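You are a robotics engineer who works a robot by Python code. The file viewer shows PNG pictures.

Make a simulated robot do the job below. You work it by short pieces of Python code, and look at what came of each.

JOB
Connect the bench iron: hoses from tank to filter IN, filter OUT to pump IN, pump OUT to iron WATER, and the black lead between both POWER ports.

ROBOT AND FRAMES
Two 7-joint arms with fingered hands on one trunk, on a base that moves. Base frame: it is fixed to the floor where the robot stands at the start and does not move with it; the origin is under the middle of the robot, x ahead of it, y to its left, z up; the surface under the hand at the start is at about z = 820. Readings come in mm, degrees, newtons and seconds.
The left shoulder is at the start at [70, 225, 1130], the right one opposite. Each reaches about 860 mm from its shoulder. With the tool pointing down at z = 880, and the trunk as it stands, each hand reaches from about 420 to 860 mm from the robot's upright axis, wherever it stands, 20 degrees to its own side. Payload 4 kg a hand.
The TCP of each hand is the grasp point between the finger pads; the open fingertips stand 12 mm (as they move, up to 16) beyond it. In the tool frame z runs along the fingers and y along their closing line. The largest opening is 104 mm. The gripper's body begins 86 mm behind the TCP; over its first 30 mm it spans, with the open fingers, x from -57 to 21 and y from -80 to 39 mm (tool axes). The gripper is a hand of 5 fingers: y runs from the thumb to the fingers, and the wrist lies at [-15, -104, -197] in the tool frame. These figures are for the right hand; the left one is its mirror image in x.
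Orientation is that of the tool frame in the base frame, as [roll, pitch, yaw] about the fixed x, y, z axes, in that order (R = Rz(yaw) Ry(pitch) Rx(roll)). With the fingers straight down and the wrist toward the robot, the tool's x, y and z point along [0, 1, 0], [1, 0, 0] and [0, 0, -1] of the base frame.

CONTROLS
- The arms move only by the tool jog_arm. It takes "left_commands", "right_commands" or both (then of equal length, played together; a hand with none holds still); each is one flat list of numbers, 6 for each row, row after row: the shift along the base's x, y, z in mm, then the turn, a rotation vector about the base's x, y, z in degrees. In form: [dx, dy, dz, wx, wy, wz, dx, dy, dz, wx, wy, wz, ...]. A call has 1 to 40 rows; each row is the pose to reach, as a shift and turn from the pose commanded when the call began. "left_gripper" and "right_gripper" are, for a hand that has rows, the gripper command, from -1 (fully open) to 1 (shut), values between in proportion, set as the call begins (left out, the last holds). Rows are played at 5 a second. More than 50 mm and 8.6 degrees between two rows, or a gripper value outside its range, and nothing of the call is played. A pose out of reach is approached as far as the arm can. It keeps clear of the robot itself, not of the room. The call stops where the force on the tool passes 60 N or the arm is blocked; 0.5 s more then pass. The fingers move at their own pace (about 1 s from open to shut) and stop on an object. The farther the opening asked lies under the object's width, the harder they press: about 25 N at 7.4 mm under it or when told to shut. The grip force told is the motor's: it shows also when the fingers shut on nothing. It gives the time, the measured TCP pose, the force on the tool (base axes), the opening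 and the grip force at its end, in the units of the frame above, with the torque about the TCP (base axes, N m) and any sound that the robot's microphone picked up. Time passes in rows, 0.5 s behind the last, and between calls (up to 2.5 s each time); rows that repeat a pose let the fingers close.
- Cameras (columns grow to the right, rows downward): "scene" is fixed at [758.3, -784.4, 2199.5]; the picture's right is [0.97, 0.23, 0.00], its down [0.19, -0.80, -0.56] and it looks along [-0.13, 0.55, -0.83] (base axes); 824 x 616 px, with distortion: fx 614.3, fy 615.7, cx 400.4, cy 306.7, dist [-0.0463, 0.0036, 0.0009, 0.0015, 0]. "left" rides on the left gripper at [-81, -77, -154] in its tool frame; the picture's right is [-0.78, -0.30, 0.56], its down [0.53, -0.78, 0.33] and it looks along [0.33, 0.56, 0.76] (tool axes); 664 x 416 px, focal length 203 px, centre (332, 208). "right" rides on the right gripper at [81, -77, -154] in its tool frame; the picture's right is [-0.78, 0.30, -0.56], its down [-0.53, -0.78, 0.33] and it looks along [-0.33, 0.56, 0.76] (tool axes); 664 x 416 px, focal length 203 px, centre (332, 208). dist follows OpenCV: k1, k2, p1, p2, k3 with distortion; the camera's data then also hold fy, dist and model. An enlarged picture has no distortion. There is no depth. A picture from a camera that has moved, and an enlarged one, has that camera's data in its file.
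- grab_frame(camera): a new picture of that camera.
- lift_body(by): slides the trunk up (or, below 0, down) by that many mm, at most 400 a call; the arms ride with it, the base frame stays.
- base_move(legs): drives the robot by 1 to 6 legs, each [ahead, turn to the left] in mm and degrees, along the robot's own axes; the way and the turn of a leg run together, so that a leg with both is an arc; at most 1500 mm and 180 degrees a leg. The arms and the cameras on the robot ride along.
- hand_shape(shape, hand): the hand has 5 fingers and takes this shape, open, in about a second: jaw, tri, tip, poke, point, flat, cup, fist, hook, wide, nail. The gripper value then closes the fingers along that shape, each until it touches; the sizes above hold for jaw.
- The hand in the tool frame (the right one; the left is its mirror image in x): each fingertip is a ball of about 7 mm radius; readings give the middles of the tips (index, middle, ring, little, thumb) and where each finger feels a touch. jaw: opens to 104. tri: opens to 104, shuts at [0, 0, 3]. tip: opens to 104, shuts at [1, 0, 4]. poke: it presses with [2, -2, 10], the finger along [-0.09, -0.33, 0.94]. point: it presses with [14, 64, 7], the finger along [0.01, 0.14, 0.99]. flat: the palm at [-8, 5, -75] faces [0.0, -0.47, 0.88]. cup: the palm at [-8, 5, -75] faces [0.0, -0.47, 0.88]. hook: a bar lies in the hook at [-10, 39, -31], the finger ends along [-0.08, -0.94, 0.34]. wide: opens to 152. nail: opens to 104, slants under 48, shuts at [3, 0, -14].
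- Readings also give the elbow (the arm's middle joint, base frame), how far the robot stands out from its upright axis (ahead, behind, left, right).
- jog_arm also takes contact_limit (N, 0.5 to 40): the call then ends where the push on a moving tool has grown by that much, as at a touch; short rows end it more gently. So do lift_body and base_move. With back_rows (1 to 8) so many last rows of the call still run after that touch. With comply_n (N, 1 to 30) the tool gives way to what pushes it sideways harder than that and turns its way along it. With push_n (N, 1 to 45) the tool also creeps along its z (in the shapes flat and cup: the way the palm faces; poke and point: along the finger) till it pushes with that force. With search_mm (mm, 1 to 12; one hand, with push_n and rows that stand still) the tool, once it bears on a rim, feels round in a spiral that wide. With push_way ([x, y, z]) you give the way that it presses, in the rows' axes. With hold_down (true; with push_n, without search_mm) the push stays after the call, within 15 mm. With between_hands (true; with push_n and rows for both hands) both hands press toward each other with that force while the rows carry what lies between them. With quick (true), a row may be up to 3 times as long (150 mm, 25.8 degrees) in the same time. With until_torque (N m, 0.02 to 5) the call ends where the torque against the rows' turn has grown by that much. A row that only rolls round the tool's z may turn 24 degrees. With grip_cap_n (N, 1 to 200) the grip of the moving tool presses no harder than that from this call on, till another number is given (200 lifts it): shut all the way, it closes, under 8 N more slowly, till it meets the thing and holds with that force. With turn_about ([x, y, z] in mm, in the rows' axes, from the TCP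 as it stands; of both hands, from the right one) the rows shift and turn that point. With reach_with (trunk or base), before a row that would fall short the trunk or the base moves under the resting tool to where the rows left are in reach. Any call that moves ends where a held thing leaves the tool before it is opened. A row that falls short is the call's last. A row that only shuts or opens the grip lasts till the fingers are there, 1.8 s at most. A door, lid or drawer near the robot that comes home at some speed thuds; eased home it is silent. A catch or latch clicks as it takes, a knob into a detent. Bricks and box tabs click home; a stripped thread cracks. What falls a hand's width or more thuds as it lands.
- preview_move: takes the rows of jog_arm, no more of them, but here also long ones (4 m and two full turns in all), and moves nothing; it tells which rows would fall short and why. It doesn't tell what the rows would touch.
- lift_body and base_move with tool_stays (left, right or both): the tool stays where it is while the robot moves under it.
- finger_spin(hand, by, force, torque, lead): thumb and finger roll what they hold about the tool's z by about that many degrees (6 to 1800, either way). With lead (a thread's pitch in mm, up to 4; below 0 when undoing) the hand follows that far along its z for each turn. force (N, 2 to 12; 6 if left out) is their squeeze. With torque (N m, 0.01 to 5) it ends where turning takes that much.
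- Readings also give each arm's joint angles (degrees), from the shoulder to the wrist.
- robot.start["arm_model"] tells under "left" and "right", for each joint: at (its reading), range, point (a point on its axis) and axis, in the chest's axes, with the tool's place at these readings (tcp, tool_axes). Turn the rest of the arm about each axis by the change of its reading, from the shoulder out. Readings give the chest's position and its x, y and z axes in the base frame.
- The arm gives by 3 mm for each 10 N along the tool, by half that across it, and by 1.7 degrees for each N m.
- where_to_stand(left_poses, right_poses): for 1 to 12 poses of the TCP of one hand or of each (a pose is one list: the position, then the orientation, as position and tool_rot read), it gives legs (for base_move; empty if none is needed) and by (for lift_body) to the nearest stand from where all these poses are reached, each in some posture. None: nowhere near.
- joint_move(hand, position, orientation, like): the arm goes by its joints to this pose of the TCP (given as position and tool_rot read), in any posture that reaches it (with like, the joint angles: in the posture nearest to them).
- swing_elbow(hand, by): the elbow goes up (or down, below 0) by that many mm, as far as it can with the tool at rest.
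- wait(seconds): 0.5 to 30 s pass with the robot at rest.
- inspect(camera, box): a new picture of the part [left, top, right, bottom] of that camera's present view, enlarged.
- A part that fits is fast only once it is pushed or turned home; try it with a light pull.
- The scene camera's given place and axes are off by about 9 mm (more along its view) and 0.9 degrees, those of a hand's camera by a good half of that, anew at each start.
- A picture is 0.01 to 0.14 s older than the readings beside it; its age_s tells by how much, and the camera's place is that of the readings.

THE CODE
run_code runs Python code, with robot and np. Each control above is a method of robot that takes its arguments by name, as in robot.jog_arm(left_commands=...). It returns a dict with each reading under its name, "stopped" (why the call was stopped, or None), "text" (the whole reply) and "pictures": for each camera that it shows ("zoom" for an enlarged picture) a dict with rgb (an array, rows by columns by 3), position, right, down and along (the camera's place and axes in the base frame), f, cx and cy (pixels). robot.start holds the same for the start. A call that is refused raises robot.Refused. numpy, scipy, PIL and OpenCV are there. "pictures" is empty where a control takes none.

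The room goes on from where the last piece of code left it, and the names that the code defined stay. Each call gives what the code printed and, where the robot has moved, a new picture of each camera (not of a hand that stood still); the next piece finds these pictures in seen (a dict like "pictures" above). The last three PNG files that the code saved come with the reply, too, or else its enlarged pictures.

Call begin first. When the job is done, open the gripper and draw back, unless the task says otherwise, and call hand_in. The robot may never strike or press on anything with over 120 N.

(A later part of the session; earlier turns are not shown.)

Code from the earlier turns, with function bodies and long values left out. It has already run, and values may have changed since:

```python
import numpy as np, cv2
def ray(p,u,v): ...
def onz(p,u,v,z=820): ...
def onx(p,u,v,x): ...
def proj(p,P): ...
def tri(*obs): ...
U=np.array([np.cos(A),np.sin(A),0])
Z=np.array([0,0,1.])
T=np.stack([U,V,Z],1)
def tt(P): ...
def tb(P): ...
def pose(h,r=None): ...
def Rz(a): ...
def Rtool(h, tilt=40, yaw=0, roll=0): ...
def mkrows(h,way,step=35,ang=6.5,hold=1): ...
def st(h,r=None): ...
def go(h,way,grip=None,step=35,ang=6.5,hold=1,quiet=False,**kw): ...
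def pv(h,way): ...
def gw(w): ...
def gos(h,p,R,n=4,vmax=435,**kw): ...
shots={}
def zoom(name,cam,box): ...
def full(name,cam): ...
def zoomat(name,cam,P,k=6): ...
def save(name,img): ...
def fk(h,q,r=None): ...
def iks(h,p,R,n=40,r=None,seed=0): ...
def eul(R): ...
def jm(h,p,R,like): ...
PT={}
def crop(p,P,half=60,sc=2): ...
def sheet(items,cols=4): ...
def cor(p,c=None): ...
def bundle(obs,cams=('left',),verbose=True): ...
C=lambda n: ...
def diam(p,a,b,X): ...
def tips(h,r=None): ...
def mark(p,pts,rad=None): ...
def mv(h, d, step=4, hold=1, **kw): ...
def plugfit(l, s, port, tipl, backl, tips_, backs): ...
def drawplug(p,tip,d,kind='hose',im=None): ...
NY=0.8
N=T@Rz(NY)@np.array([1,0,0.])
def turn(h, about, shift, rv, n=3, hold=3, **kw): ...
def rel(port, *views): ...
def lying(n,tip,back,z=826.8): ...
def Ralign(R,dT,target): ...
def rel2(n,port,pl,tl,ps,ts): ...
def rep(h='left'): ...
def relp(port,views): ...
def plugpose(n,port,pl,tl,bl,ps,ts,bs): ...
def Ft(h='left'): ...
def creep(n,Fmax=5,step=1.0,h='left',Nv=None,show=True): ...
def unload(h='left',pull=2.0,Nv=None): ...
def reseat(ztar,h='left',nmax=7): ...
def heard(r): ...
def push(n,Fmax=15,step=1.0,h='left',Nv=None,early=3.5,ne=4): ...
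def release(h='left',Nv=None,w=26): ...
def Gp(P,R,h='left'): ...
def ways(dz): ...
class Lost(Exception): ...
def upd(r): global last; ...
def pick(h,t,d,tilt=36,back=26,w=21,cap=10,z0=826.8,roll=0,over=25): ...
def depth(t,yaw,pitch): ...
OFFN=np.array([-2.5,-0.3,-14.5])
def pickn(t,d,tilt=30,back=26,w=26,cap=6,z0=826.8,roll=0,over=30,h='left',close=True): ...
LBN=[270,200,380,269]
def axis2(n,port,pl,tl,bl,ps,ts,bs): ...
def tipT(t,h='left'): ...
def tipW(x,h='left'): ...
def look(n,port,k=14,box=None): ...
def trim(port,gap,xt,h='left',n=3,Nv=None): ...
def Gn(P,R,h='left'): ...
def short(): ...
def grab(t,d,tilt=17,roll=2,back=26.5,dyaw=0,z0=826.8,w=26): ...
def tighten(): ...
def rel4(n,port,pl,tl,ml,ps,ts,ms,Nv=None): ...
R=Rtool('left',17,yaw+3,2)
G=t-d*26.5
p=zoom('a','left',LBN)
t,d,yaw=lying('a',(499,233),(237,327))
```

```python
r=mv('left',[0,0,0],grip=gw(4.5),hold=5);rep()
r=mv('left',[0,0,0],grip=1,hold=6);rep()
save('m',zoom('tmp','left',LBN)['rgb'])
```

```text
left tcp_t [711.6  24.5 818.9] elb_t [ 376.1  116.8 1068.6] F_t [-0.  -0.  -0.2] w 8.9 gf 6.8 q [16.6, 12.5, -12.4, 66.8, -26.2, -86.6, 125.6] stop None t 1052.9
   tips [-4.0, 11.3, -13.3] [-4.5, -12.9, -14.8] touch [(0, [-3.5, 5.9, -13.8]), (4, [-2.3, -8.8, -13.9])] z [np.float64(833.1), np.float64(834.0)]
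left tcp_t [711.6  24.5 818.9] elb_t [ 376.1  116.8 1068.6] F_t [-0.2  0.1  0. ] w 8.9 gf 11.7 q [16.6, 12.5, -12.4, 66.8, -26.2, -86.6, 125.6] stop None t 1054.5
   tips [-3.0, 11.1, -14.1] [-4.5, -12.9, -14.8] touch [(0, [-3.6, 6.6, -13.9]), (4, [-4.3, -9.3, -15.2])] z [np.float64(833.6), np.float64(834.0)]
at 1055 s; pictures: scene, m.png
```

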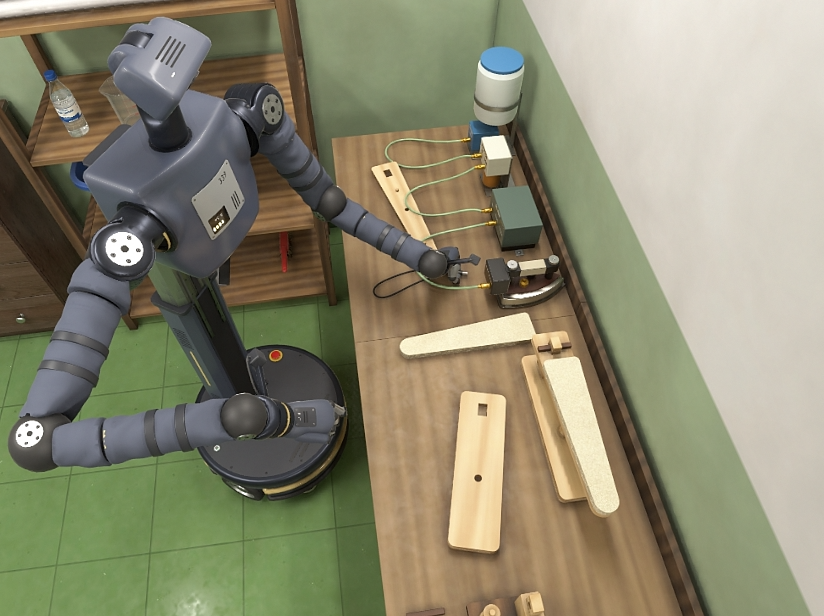

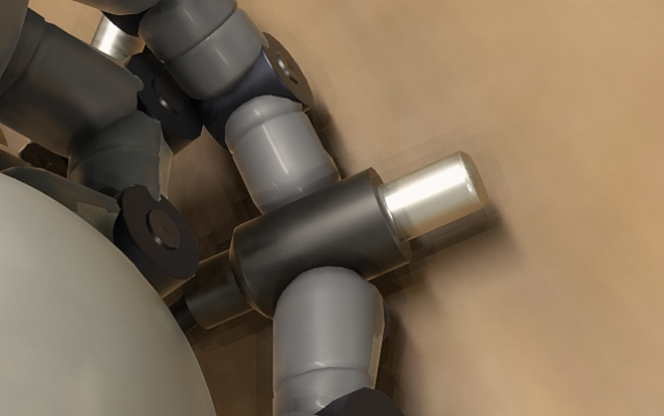

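```python
r=mv('left',[0,0,-9],step=0.6,contact_limit=0.9,hold=2);rep()
r=mv('left',[0,0,0],hold=3);
if Ft()[2]>0.8: r=mv('left',[0,0,0.6],hold=3)
r=mv('left',[0,0,0],grip=gw(19),hold=5);rep()
r=mv('left',[0,0,0],hold=7,grip=1,grip_cap_n=5);rep()
r=mv('left',[0,0,6],step=1,hold=2);rep()
tighten()
save('m',zoom('tmp','left',LBN)['rgb'])
```

```text
left tcp_t [711.1  24.4 814. ] elb_t [ 373.7  111.8 1065.6] F_t [0.4 0.7 1.1] w 8.8 gf 11.7 q [16.9, 12.3, -12.5, 65.4, -26.3, -85.7, 126.1] stop stopped in row 11 (left hand): the force on the tool changed by as much as was asked; the commanded pose now lies on the row's line, as far along as the tool got t 1057.2
   tips [-3.0, 11.1, -14.1] [-1.8, -13.3, -14.9] touch [(0, [-4.0, 6.0, -15.3]), (4, [-1.4, -9.3, -14.1])] z [np.float64(828.7), np.float64(828.4)]
left tcp_t [711.1  24.4 814. ] elb_t [ 373.7  111.8 1065.6] F_t [ 0.2 -0.4  1. ] w 8.8 gf 11.3 q [16.9, 12.3, -12.5, 65.4, -26.3, -85.7, 126.1] stop None t 1058.1
left tcp_t [711.7  24.6 815.1] elb_t [ 373.7  111.8 1065.6] F_t [-0.   0.2 -0. ] w 8.8 gf 10.9 q [16.9, 12.3, -12.5, 65.6, -26.3, -85.9, 126.0] stop None t 1059.0
left tcp_t [711.8  24.5 815.2] elb_t [ 373.7  111.8 1065.6] F_t [ 0.  0. -0.] w 18.9 gf 0.0 q [16.9, 12.3, -12.5, 65.6, -26.3, -85.9, 126.0] stop None t 1061.0
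   tips [-3.3, 16.5, -14.0] [-1.8, -16.9, -15.0] touch [] z [np.float64(830.0), np.float64(829.6)]
left tcp_t [711.8  24.5 815.3] elb_t [ 373.7  111.8 1065.6] F_t [-0.   0.2  0.1] w 10.1 gf 4.8 q [16.9, 12.3, -12.5, 65.6, -26.3, -85.9, 126.0] stop None t 1063.2
   tips [-4.1, 11.7, -13.1] [-3.2, -13.7, -15.8] touch [(0, [-3.1, 7.0, -13.4]), (4, [-3.5, -8.2, -14.0])] z [np.float64(829.4), np.float64(830.9)]
left tcp_t [711.3  24.2 820.1] elb_t [ 374.   115.7 1067.5] F_t [-0.2  0.3 -0.4] w 10.1 gf 4.5 q [16.4, 12.5, -12.3, 67.3, -26.2, -86.9, 125.3] stop None t 1064.9
   tips [-4.1, 11.7, -13.1] [-3.2, -13.7, -15.8] touch [(0, [-2.8, 7.3, -13.0]), (4, [-2.6, -8.0, -14.4])] z [np.float64(834.2), np.float64(835.7)]
10.1 10.1
   tips [-3.2, 11.2, -13.3] [-2.3, -14.0, -15.2] touch [(0, [-3.0, 5.7, -13.0]), (4, [-3.5, -8.2, -13.6])] z [np.float64(834.1), np.float64(834.9)]
8.1 15.9
   tips [-8.9, 9.8, -13.9] [-1.6, -13.1, -14.9] touch [(0, [-8.3, 6.6, -12.6]), (4, [-4.9, -8.1, -12.7])] z [np.float64(836.3), np.float64(834.4)]
7.9 24.9
   tips [-3.3, 10.2, -14.1] [-4.6, -12.3, -14.7] touch [(0, [-3.9, 6.6, -12.0]), (4, [-4.2, -7.4, -13.8])] z [np.float64(834.8), np.float64(835.1)]
at 1069 s; pictures: scene, m2.png, m.png
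```

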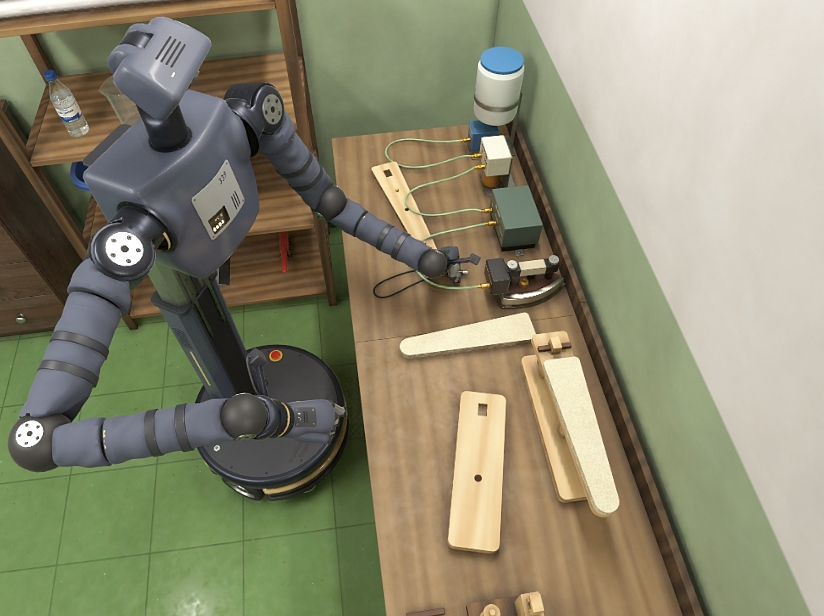

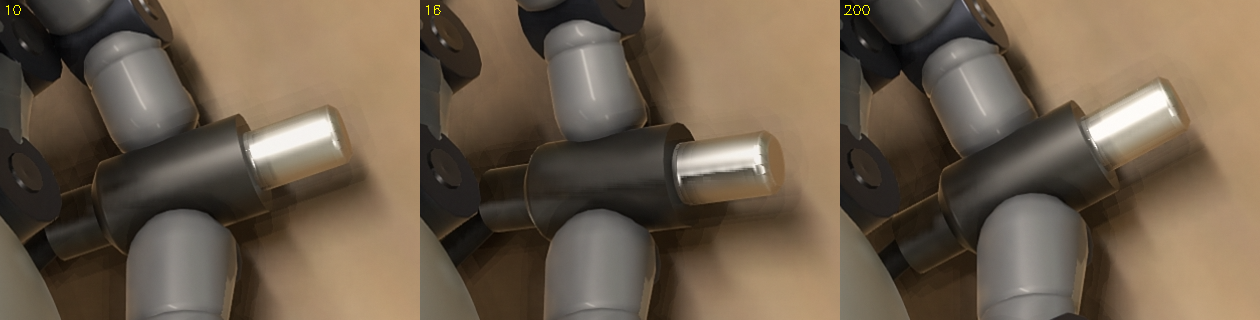

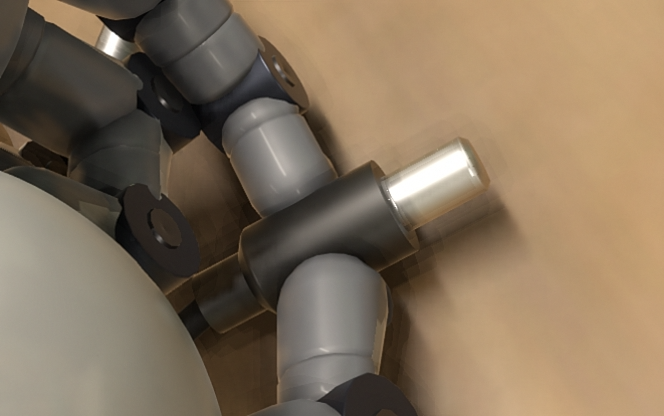

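```python
ims=[]
for i in range(6):
    r=mv('left',[0,0,2],step=2,hold=2,quiet=True);print(r['left_gripper_width'],r['left_finger_force']);rep()
    ims.append((zoom('tmp','left',LBN)['rgb'][60:380,140:560],str(i)))
save('m2',sheet(ims,3))
```

```text
7.9 24.6
   tips [-2.7, 11.3, -13.9] [-4.0, -11.8, -15.1] touch [(0, [-2.8, 7.3, -13.0]), (4, [-4.5, -7.8, -13.9])] z [np.float64(837.7), np.float64(838.5)]
7.9 25.1
   tips [-2.7, 11.3, -13.9] [-4.0, -11.8, -15.1] touch [(0, [-2.4, 7.1, -13.3]), (4, [-3.7, -8.2, -14.1])] z [np.float64(838.8), np.float64(839.6)]
7.9 25.3
   tips [-3.5, 9.7, -13.7] [-4.0, -11.8, -15.1] touch [(0, [-2.9, 7.2, -12.9]), (4, [-3.6, -8.3, -14.3])] z [np.float64(840.7), np.float64(841.5)]
7.9 25.3
   tips [-3.5, 9.7, -13.7] [-4.0, -11.8, -15.1] touch [(0, [-3.1, 6.5, -12.4]), (4, [-3.8, -7.9, -14.2])] z [np.float64(842.5), np.float64(843.3)]
7.8 25.2
   tips [-2.6, 11.0, -14.1] [-4.0, -11.8, -15.1] touch [(0, [-3.1, 6.3, -12.1]), (4, [-3.5, -8.5, -14.3])] z [np.float64(844.5), np.float64(845.1)]
7.8 25.3
   tips [-2.6, 11.0, -14.1] [-4.0, -11.8, -15.1] touch [(0, [-2.6, 6.3, -11.4]), (4, [-4.3, -8.2, -13.4])] z [np.float64(847.0), np.float64(847.6)]
at 1073 s; pictures: scene, left, m2.png
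```

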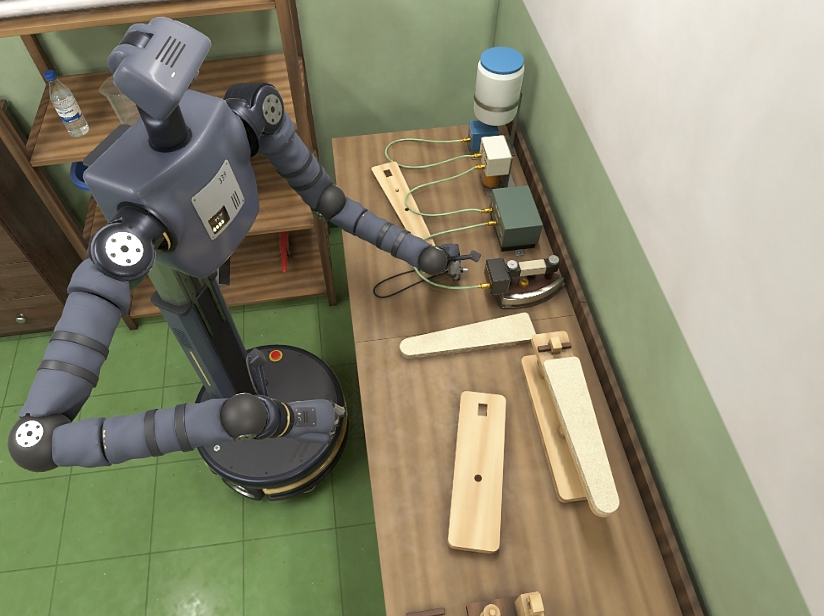

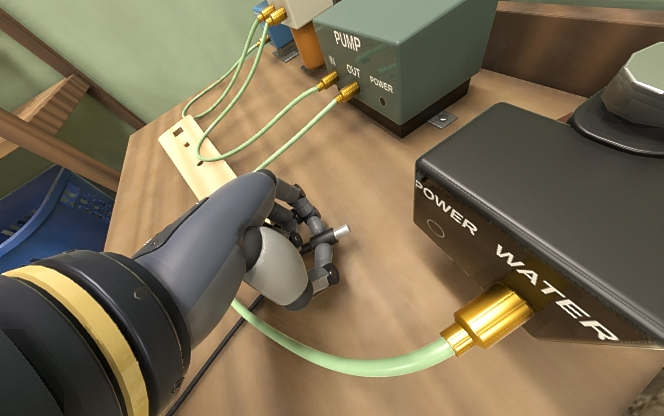

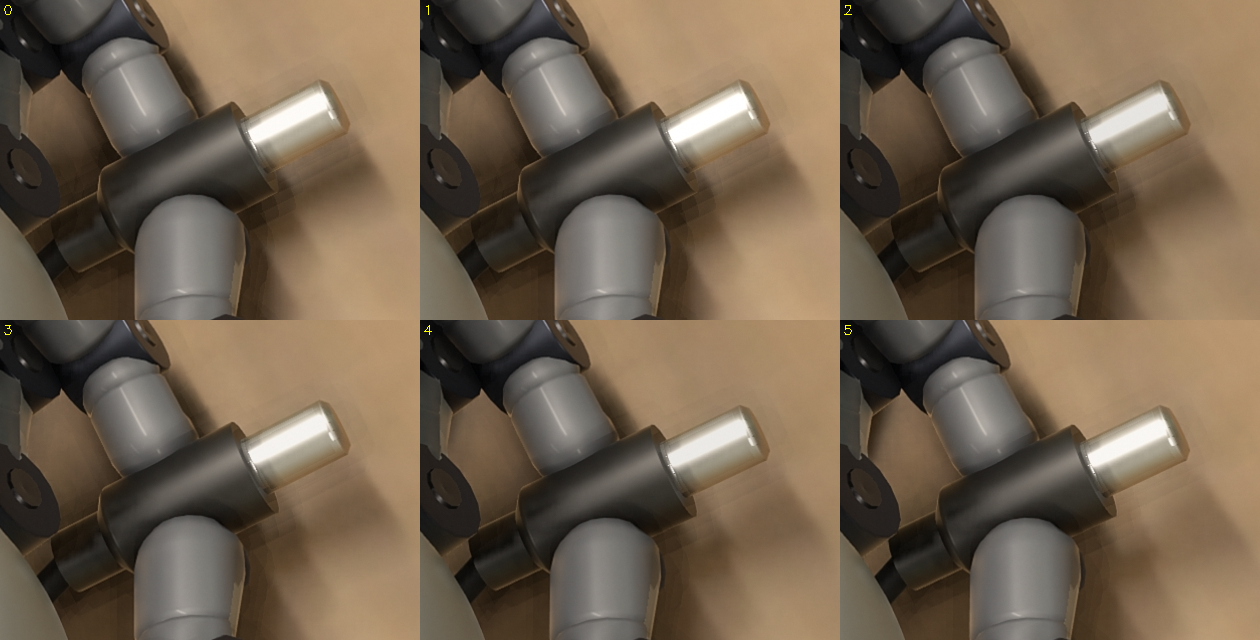

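```python
port=PT['ipow']
R1=Rtool('left',22,-10,-10);R2=Rtool('left',28,-3,-25);R3=Rtool('left',30,-3,-25)
way=[(Gn([705,22,880],R1),R1),(Gn([712,0,905],R2),R2),(Gn(tt(port)+[-48,0,-4],R3),R3)]
pv('left',way)
r=go('left',way[:2],step=6,ang=2.5,hold=0);short()
r=go('left',way[2:],step=4,ang=3,hold=4,contact_limit=3);short();rep()
p=zoom('h1','left',LBN);save('m',mark(p,[port]))
p=zoomat('h1s','scene',port-U*25,k=14);save('m2',mark(p,[port]))
```

```text
every row is in reach
left fingertips at the last pose, as now bent (base frame): [[685.0, 238.0, 890.0], [654.0, 230.0, 925.0], [637.0, 221.0, 923.0], [626.0, 216.0, 923.0], [691.0, 219.0, 901.0]]
left tcp_t [717.3  -6.5 892.8] elb_t [ 348.7  137.4 1057.2] F_t [-0.3 -0.1  0.3] w 7.6 gf 25.9 q [10.0, 12.9, -1.0, 89.7, -10.2, -87.1, 132.8] stop None t 1076.3
left tcp_t [726.8 -41.8 880.7] elb_t [ 361.8  121.3 1063. ] F_t [-0.1  0.1 -0.2] w 7.5 gf 24.6 q [13.9, 12.2, -6.9, 83.2, -12.0, -84.1, 139.5] stop None t 1079.5
   tips [-4.0, 11.4, -13.2] [-2.8, -11.3, -15.5] touch [(0, [-2.7, 5.7, -12.0]), (4, [-3.4, -8.0, -12.6])] z [np.float64(888.0), np.float64(898.9)]
at 1080 s; pictures: scene, left, m.png, m2.png
```

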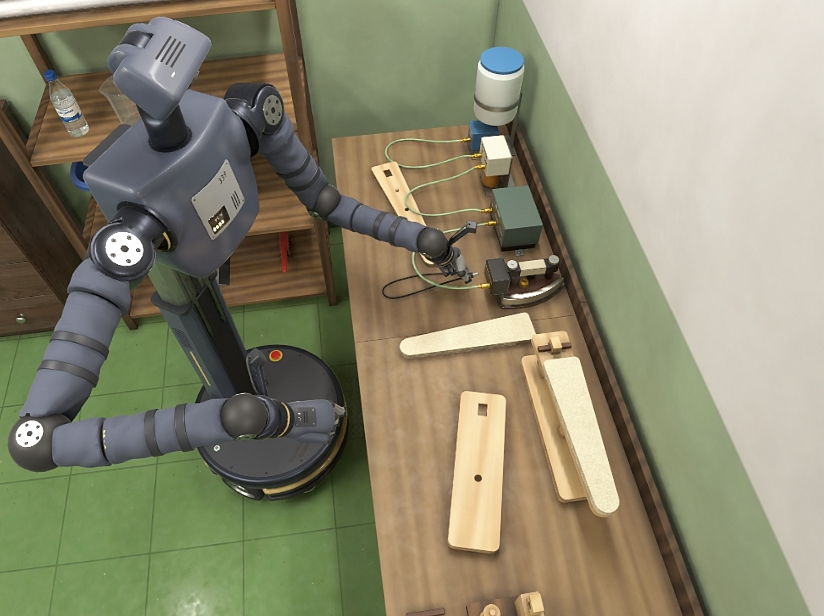

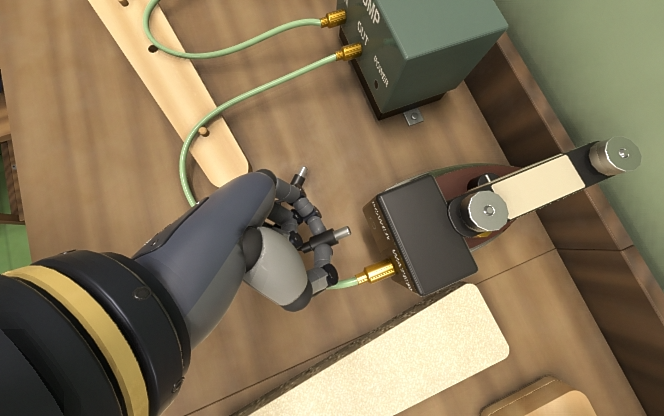

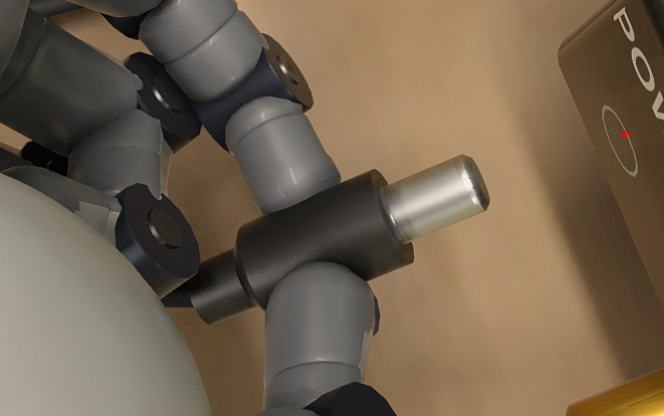

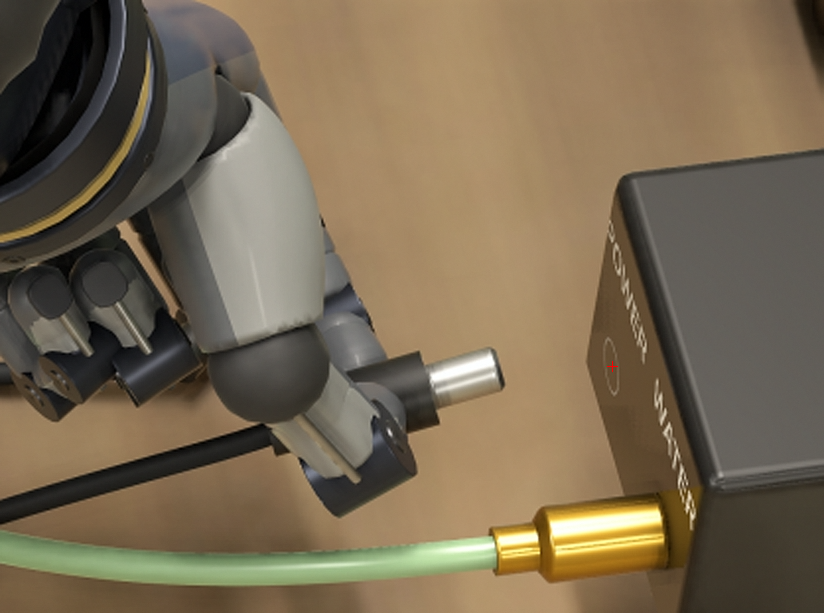

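```python
t,yw,pt=axis2('h1',port,(620,142),(478,182),(197,297),(611,366),(499,368),(272,433));depth(t,yw,pt)
d=T@Rz(yw)@np.array([np.cos(np.radians(pt)),0,np.sin(np.radians(pt))])
xt=tipT(t);dT=pose('left')[1].T@d
r=turn('left',t,tt(port-N*6-t),[0,min(5,pt),NY-yw],n=6);rep()
look('h2',port)
```

```text
tip-port [-21.8   1.7   0.8] [0.2, 0.2] yaw 1.8 pitch 14.6
grip from tip 26.8 axis minus tips [ 0.2  0.2 -0.7]
left tcp_t [741.9 -41.3 883.5] elb_t [ 386.2  107.5 1071.9] F_t [ 0.2 -0.3 -0.1] w 7.6 gf 25.2 q [18.6, 12.7, -5.7, 78.2, -8.4, -86.6, 135.1] stop None t 1082.6
   tips [-4.0, 11.4, -13.2] [-2.2, -11.5, -14.7] touch [(0, [-2.7, 6.3, -11.9]), (4, [-3.7, -8.1, -13.2])] z [np.float64(891.0), np.float64(901.3)]
at 1083 s; pictures: scene, left, m.png, m2.png
```

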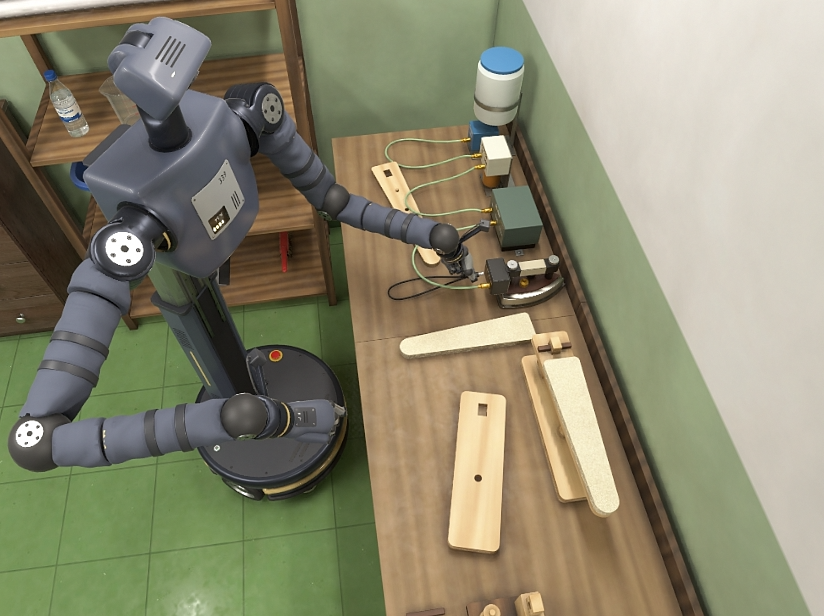

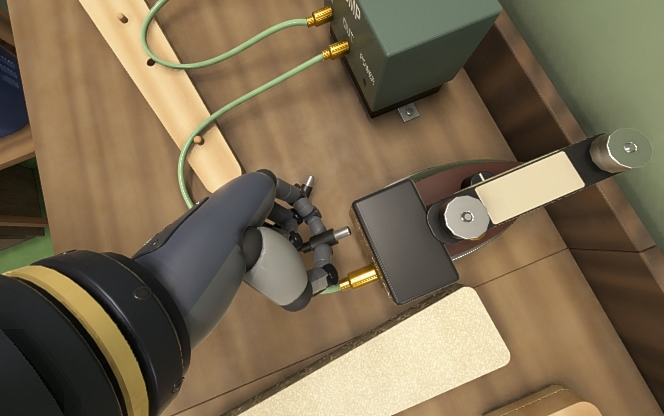

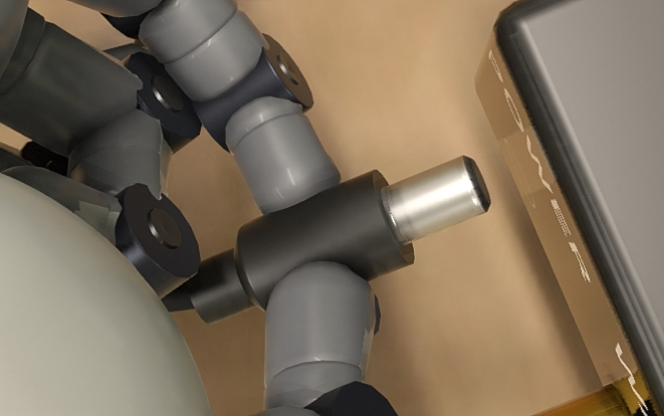

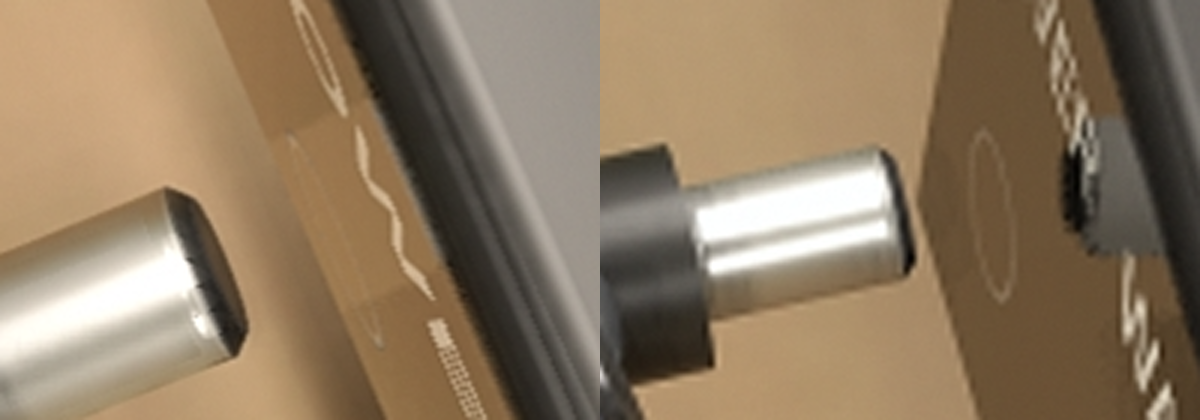

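```python
e=rel4('h2',port,(335,240),(215,265),None,(993,216),(903,211),(1075,192))
xt=tipT(port+tb(e))
r=turn('left',tipW(xt),-e-tt(N)*2.5,[0,9,0],n=6);print(tt(tipW(xt)-port));rep()
look('h2',port)
save('m0',shots['h2s']['rgb'])
```

```text
tip-port [-5.8  1.   0.1] res [ 0.8 -0.5 -0.5  0.4  0.8 -0.2] sd [0.1 0.1 0.3]
left tcp_t [742.9 -44.1 887.1] elb_t [ 412.3   97.7 1083.5] F_t [-0.7  0.4 -0.2] w 7.6 gf 25.1 q [24.3, 12.6, -3.8, 72.5, -3.8, -93.3, 129.8] stop None t 1086.1
[-2.6 -1.9 -0. ]
   tips [-4.0, 11.4, -13.2] [-2.2, -11.5, -14.7] touch [(0, [-2.7, 5.2, -12.3]), (4, [-3.0, -8.5, -13.4])] z [np.float64(894.7), np.float64(905.4)]
at 1087 s; pictures: scene, left, m.png, m2.png, m0.png
```

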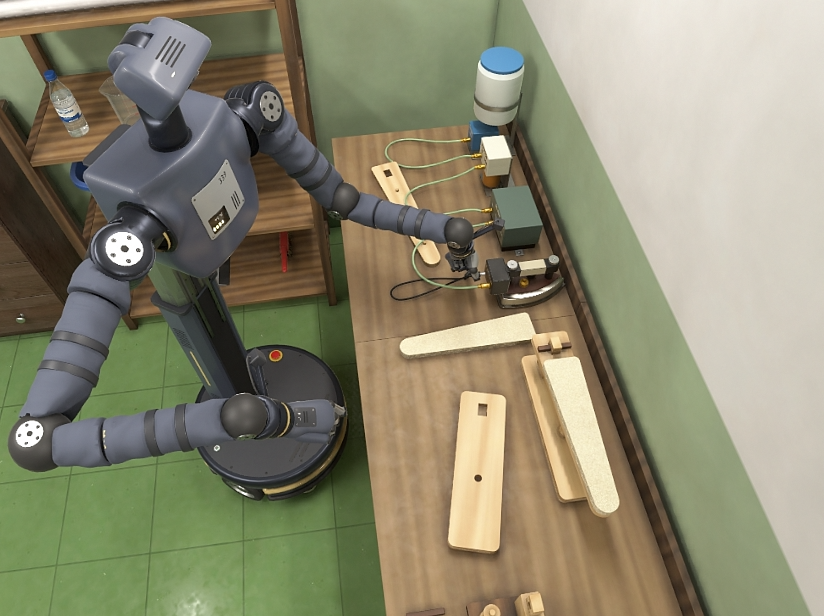

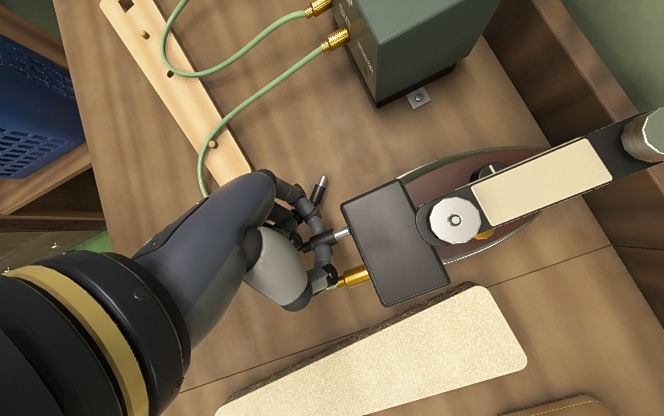

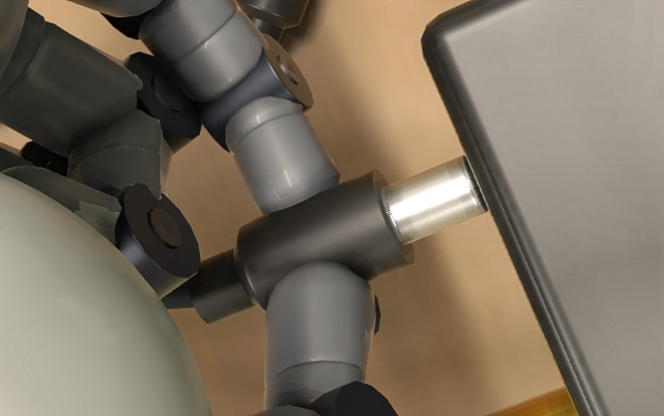

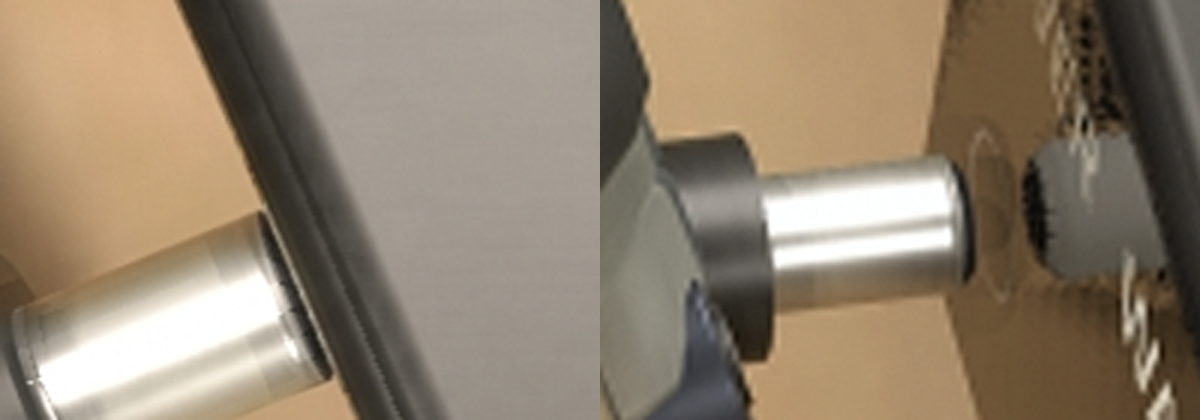

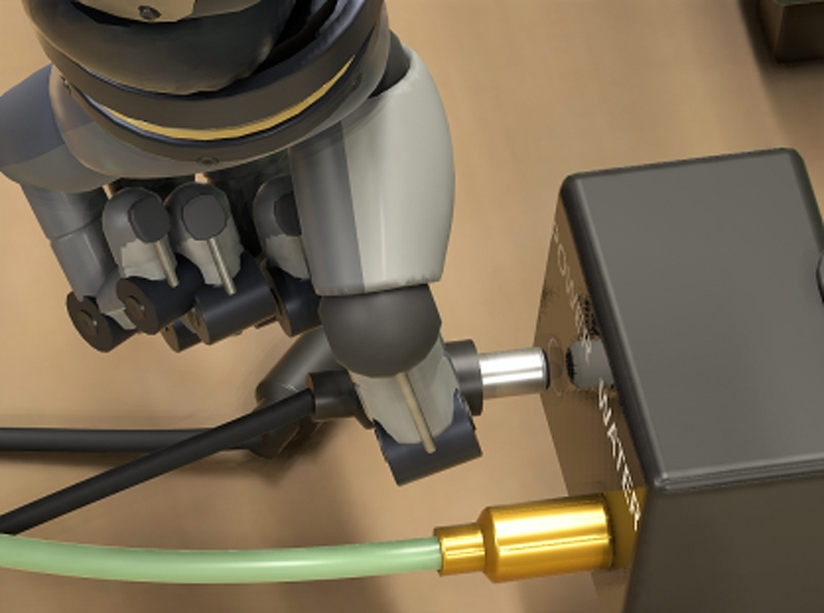

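```python
e=rel4('h2',port,None,None,None,(993,216),(965,222),(1033,212))
r=mv('left',[0,0.4,-0.4],step=1,hold=2,quiet=True)
ok=push(30,ne=6);print(ok)
p=zoomat('iron3','scene',tb([840,-60,900]),k=6);save('m',p['rgb'])
```

```text
tip-port [-2.2 -1.1  1.3] res [-0.  -0.3  0.   0.3] sd [0.1 0.4 0.5]
0 [2.1 0.4 1.3] F [-0.2  0.2  0. ] w 7.6 gf 25.5  
1 [2.2 0.1 0.9] F [ 0.1 -0.3 -0.1] w 7.7 gf 25.0  
2 [ 3.5 -0.8 -0.8] F [ 0.1  0.4 -0.1] w 7.7 gf 25.3  
3 [ 4.1 -0.6 -0.1] F [-0.6  0.3 -0.5] w 7.7 gf 24.3  
4 [ 5.2 -0.5  1.7] F [-0.7  0.4 -0.6] w 7.7 gf 25.1  
5 [ 6.7 -0.   0.8] F [-1.4  0.5 -0.4] w 7.7 gf 25.3  
6 [6.7 0.8 1.4] F [-2.8  0.4 -0.6] w 7.7 gf 25.2  
7 [6.7 0.8 1.4] F [-3.3  0.3 -0.7] w 7.7 gf 25.0  
8 [8.4 0.6 0.5] F [-4.8  0.2 -0.6] w 7.7 gf 24.8  
9 [ 8.9 -0.8  0. ] F [-3.2  1.  -0.5] w 7.7 gf 25.1  
10 [ 9.2 -0.4  0. ] F [-3.2 -0.2 -0.2] w 7.7 gf 25.1  
11 [9.9 0.6 1.1] F [-3.7 -0.3 -0.3] w 7.7 gf 24.8  
12 [10.1  0.6  1.1] F [-4.5 -0.4 -0.2] w 7.7 gf 25.6  
13 [11.5  0.   0.7] F [-6.1  0.   0.3] w 7.7 gf 25.2  
14 [12.   0.1  0.5] F [-7.5 -0.1  0.3] w 7.7 gf 25.4  
15 [13.   0.8  0.1] F [-7.7 -0.2  0.1] w 7.7 gf 25.4  
16 [13.1  0.8  0. ] F [-8.7 -0.3  0.5] w 7.7 gf 25.1  
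17 [13.8 -0.1 -0.1] F [-9.8  0.2  0.3] w 7.8 gf 24.9  
18 [14.2 -0.1 -0.2] F [-10.7   0.3   0.2] w 7.8 gf 25.3  
19 [14.2  0.1 -0.9] F [-12.3   1.   -0.2] w 7.8 gf 24.9  
20 [16.8  0.7 -0.2] F [-10.8   1.1   0.3] w 7.8 gf 25.0  
21 [17.2  1.   0.1] F [-9.4 -0.1  0.2] w 7.8 gf 25.0  ['heard: snap']
22 [17.6  0.4  0.6] F [-10.3  -0.9  -0.5] w 8.3 gf 25.1  
23 [17.7  0.3  0.5] F [-11.8  -1.1   0.6] w 8.3 gf 25.2  
True
at 1111 s; pictures: scene, left, m0.png, m.png
```

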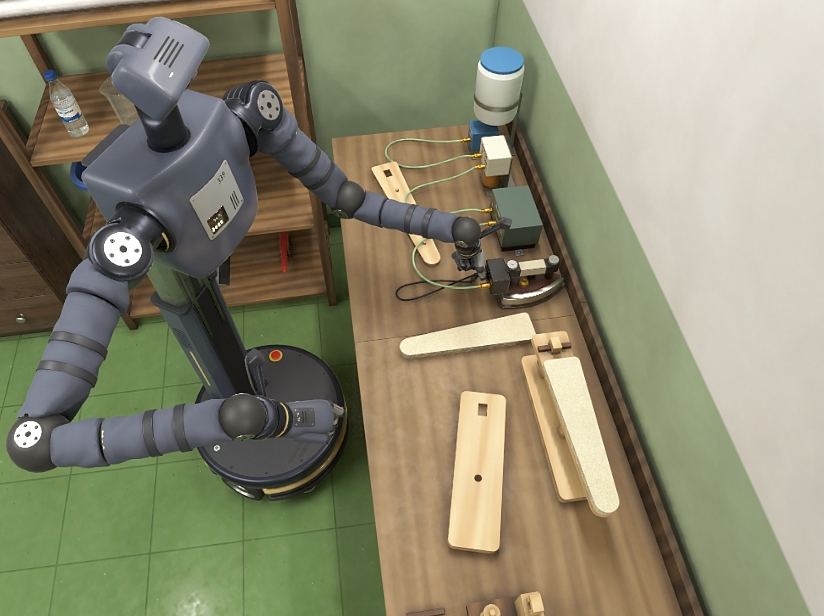

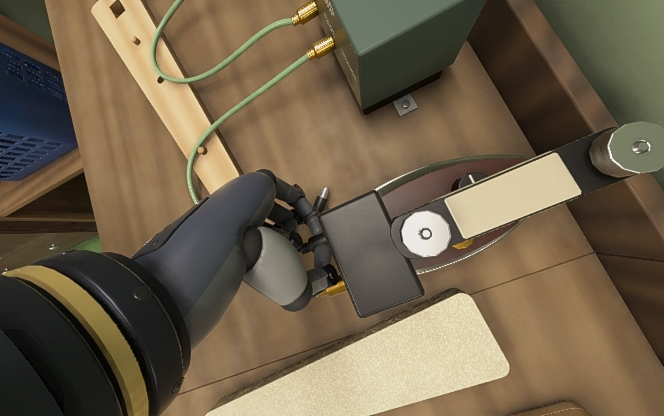

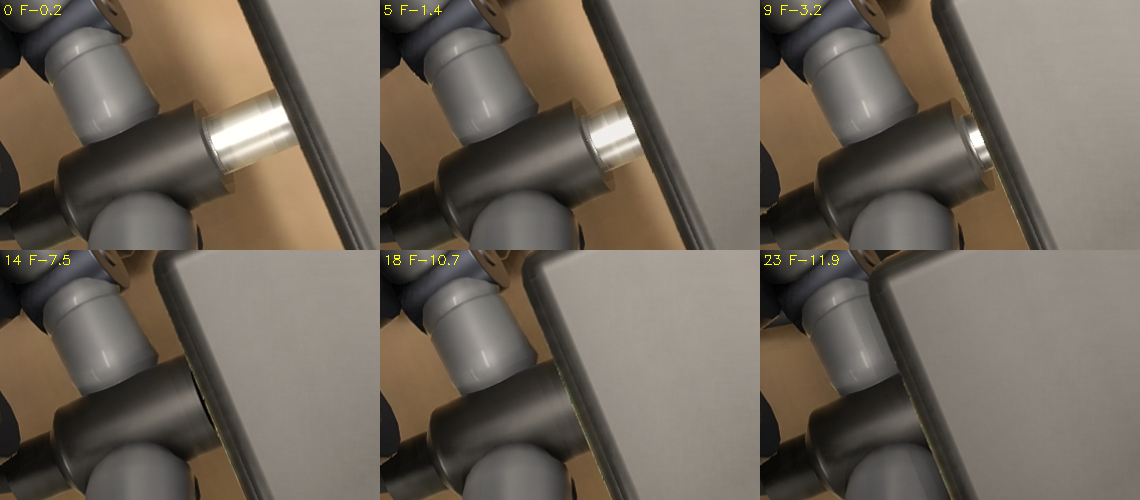

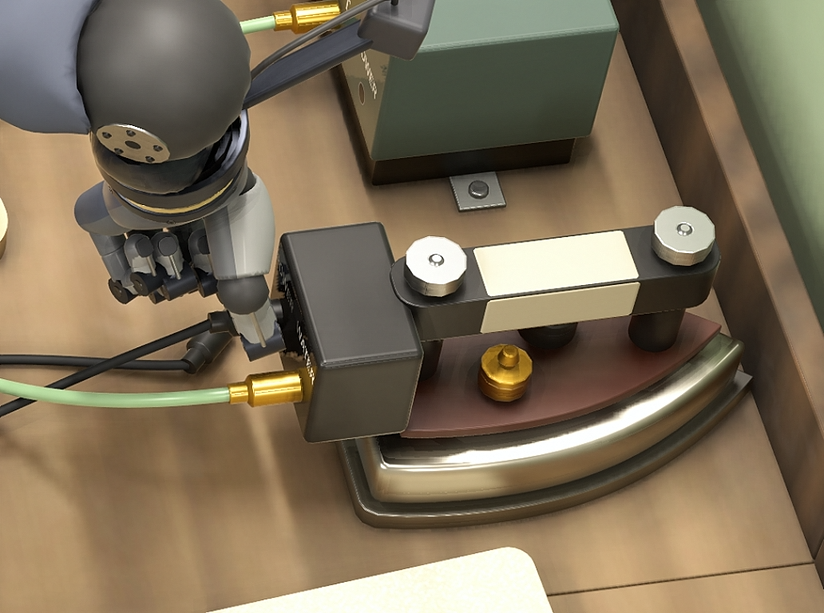

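```python
unload('left',2.5)
r=mv('left',tt(N)*1.0,hold=1,quiet=True)
r=mv('left',[0,0,0],grip=gw(25),hold=5,quiet=True)
r=mv('left',[-16,17,40],step=8)
R=Rtool('left',20,-10,0)
r=go('left',[(tb([700,40,970]),None),(tb([660,250,1000]),R)],step=20);short()
p=zoomat('iron2','scene',tb([750,-25,880]),k=12);save('m',p['rgb'])
p=zoomat('b','scene',tb([680,30,827]),k=5);save('m2',p['rgb'])
p=zoomat('bl','left',tb([730,10,827]),k=4);save('m0',p['rgb'])
```

```text
[-0.1 -0.1  0. ] [-7.3  0.5  0.1] 
[-0.6 -0.1  0. ] [-5.2 -0.3 -0.6] 
[-0.1  0.3 -0.1] [ 0.7 -1.1  0.3] 
[-0.5  0.4 -0.1] [ 3.3 -2.2  0.4] 
left tcp_t [742. -23. 925.] elb_t [ 411.4  113.7 1084.9] F_t [-0.7  0.3  0.1] w 25.2 gf 0.1 q [23.3, 15.4, -2.5, 80.3, -1.6, -99.8, 127.7] stop None t 1119.6
left tcp_t [ 660.4  248.9 1000.9] elb_t [ 305.4  323.8 1122. ] F_t [-0.4 -0.2  0.1] w 25.2 gf 0.0 q [-17.4, 38.7, 17.7, 116.3, 0.5, -100.9, 112.6] stop None t 1123.4
at 1123 s; pictures: scene, left, m.png, m2.png, m0.png
```

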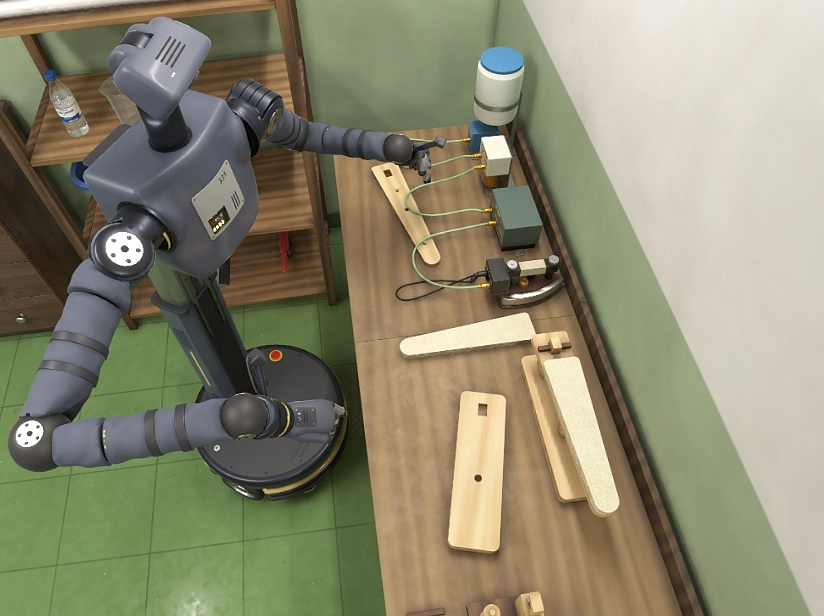

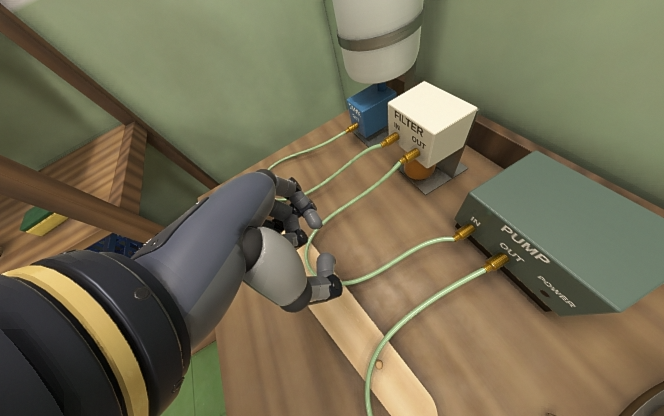

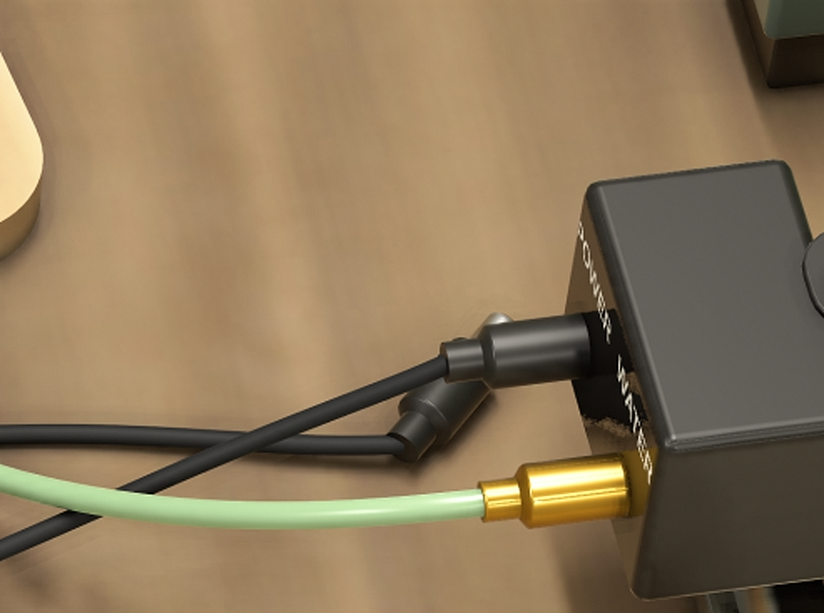

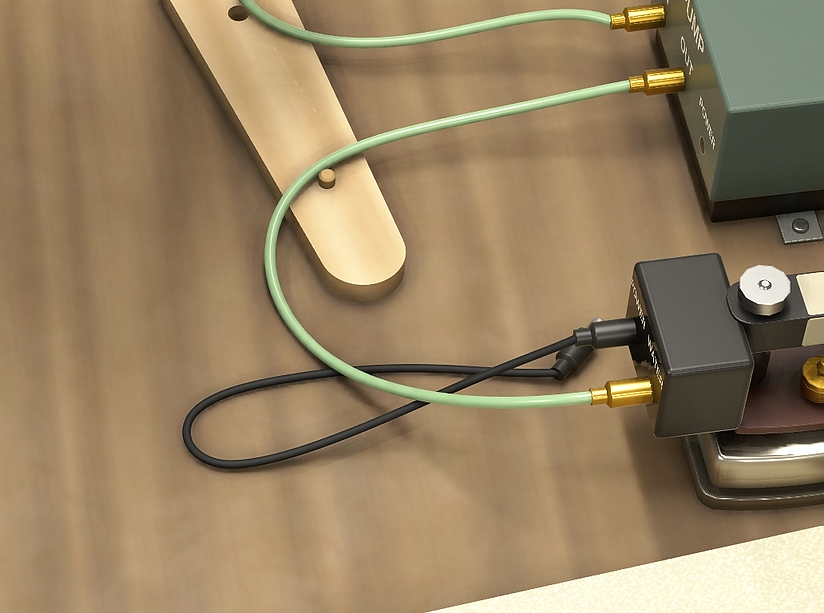

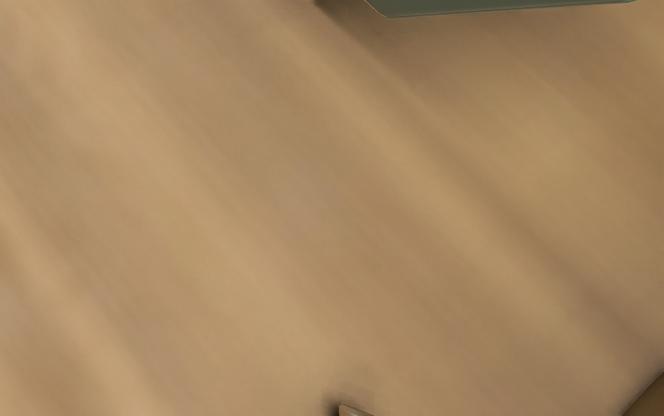

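```python
tH,dH,yH=lying('iron2',(503,322),(400,452))
for q in [(380,446),(330,446),(270,442),(200,438),(100,433),(10,433)]: print(q,tt(onz(C('iron2'),*q,823.5)))
r=upd(robot.hand_shape(shape='tip',hand='left'))
r=mv('left',[0,0,0],grip=gw(5),hold=6,quiet=True);rep()
R=Rtool('left',25,-90,0)
way=[(Gp([680,120,970],R),R),(Gp([695,10,900],R),R)]
pv('left',way+[(Gp([695,-18,830],R),R),(Gp([715,85,830],R),R)])
r=go('left',way,step=20,hold=3);short()
p=zoomat('bl','left',tb([720,-10,850]),k=2.5);save('m',p['rgb'])
p=zoomat('b','scene',tb([700,-10,850]),k=8);save('m2',p['rgb'])
```

```text
tip [773.   26.4 826.8] len 47.3507705535458 yaw 47.69422573653776
(380, 446) [737.5  -3.8 823.5]
(330, 446) [725.7  -2.3 823.5]
(270, 442) [711.9   0.8 823.5]
(200, 438) [695.6   4.1 823.5]
(100, 433) [672.3   8.7 823.5]
(10, 433) [651.2  11.5 823.5]
   tips [-0.9, 9.4, 3.8] [0.2, -10.5, 2.8] touch [] z [np.float64(997.3), np.float64(997.9)]
every row is in reach
left fingertips at the last pose, as now bent (base frame): [[645.0, 341.0, 830.0], [622.0, 365.0, 872.0], [613.0, 381.0, 873.0], [607.0, 393.0, 874.0], [626.0, 335.0, 831.0]]
left tcp_t [695.2  13.1 904. ] elb_t [ 367.6  316.8 1138.6] F_t [ 0.  -0.1 -0.1] w 5.6 gf 0.1 q [-5.0, 46.7, -12.9, 96.9, 26.5, -39.3, 63.4] stop None t 1132.2
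at 1132 s; pictures: scene, left, m.png, m2.png
```

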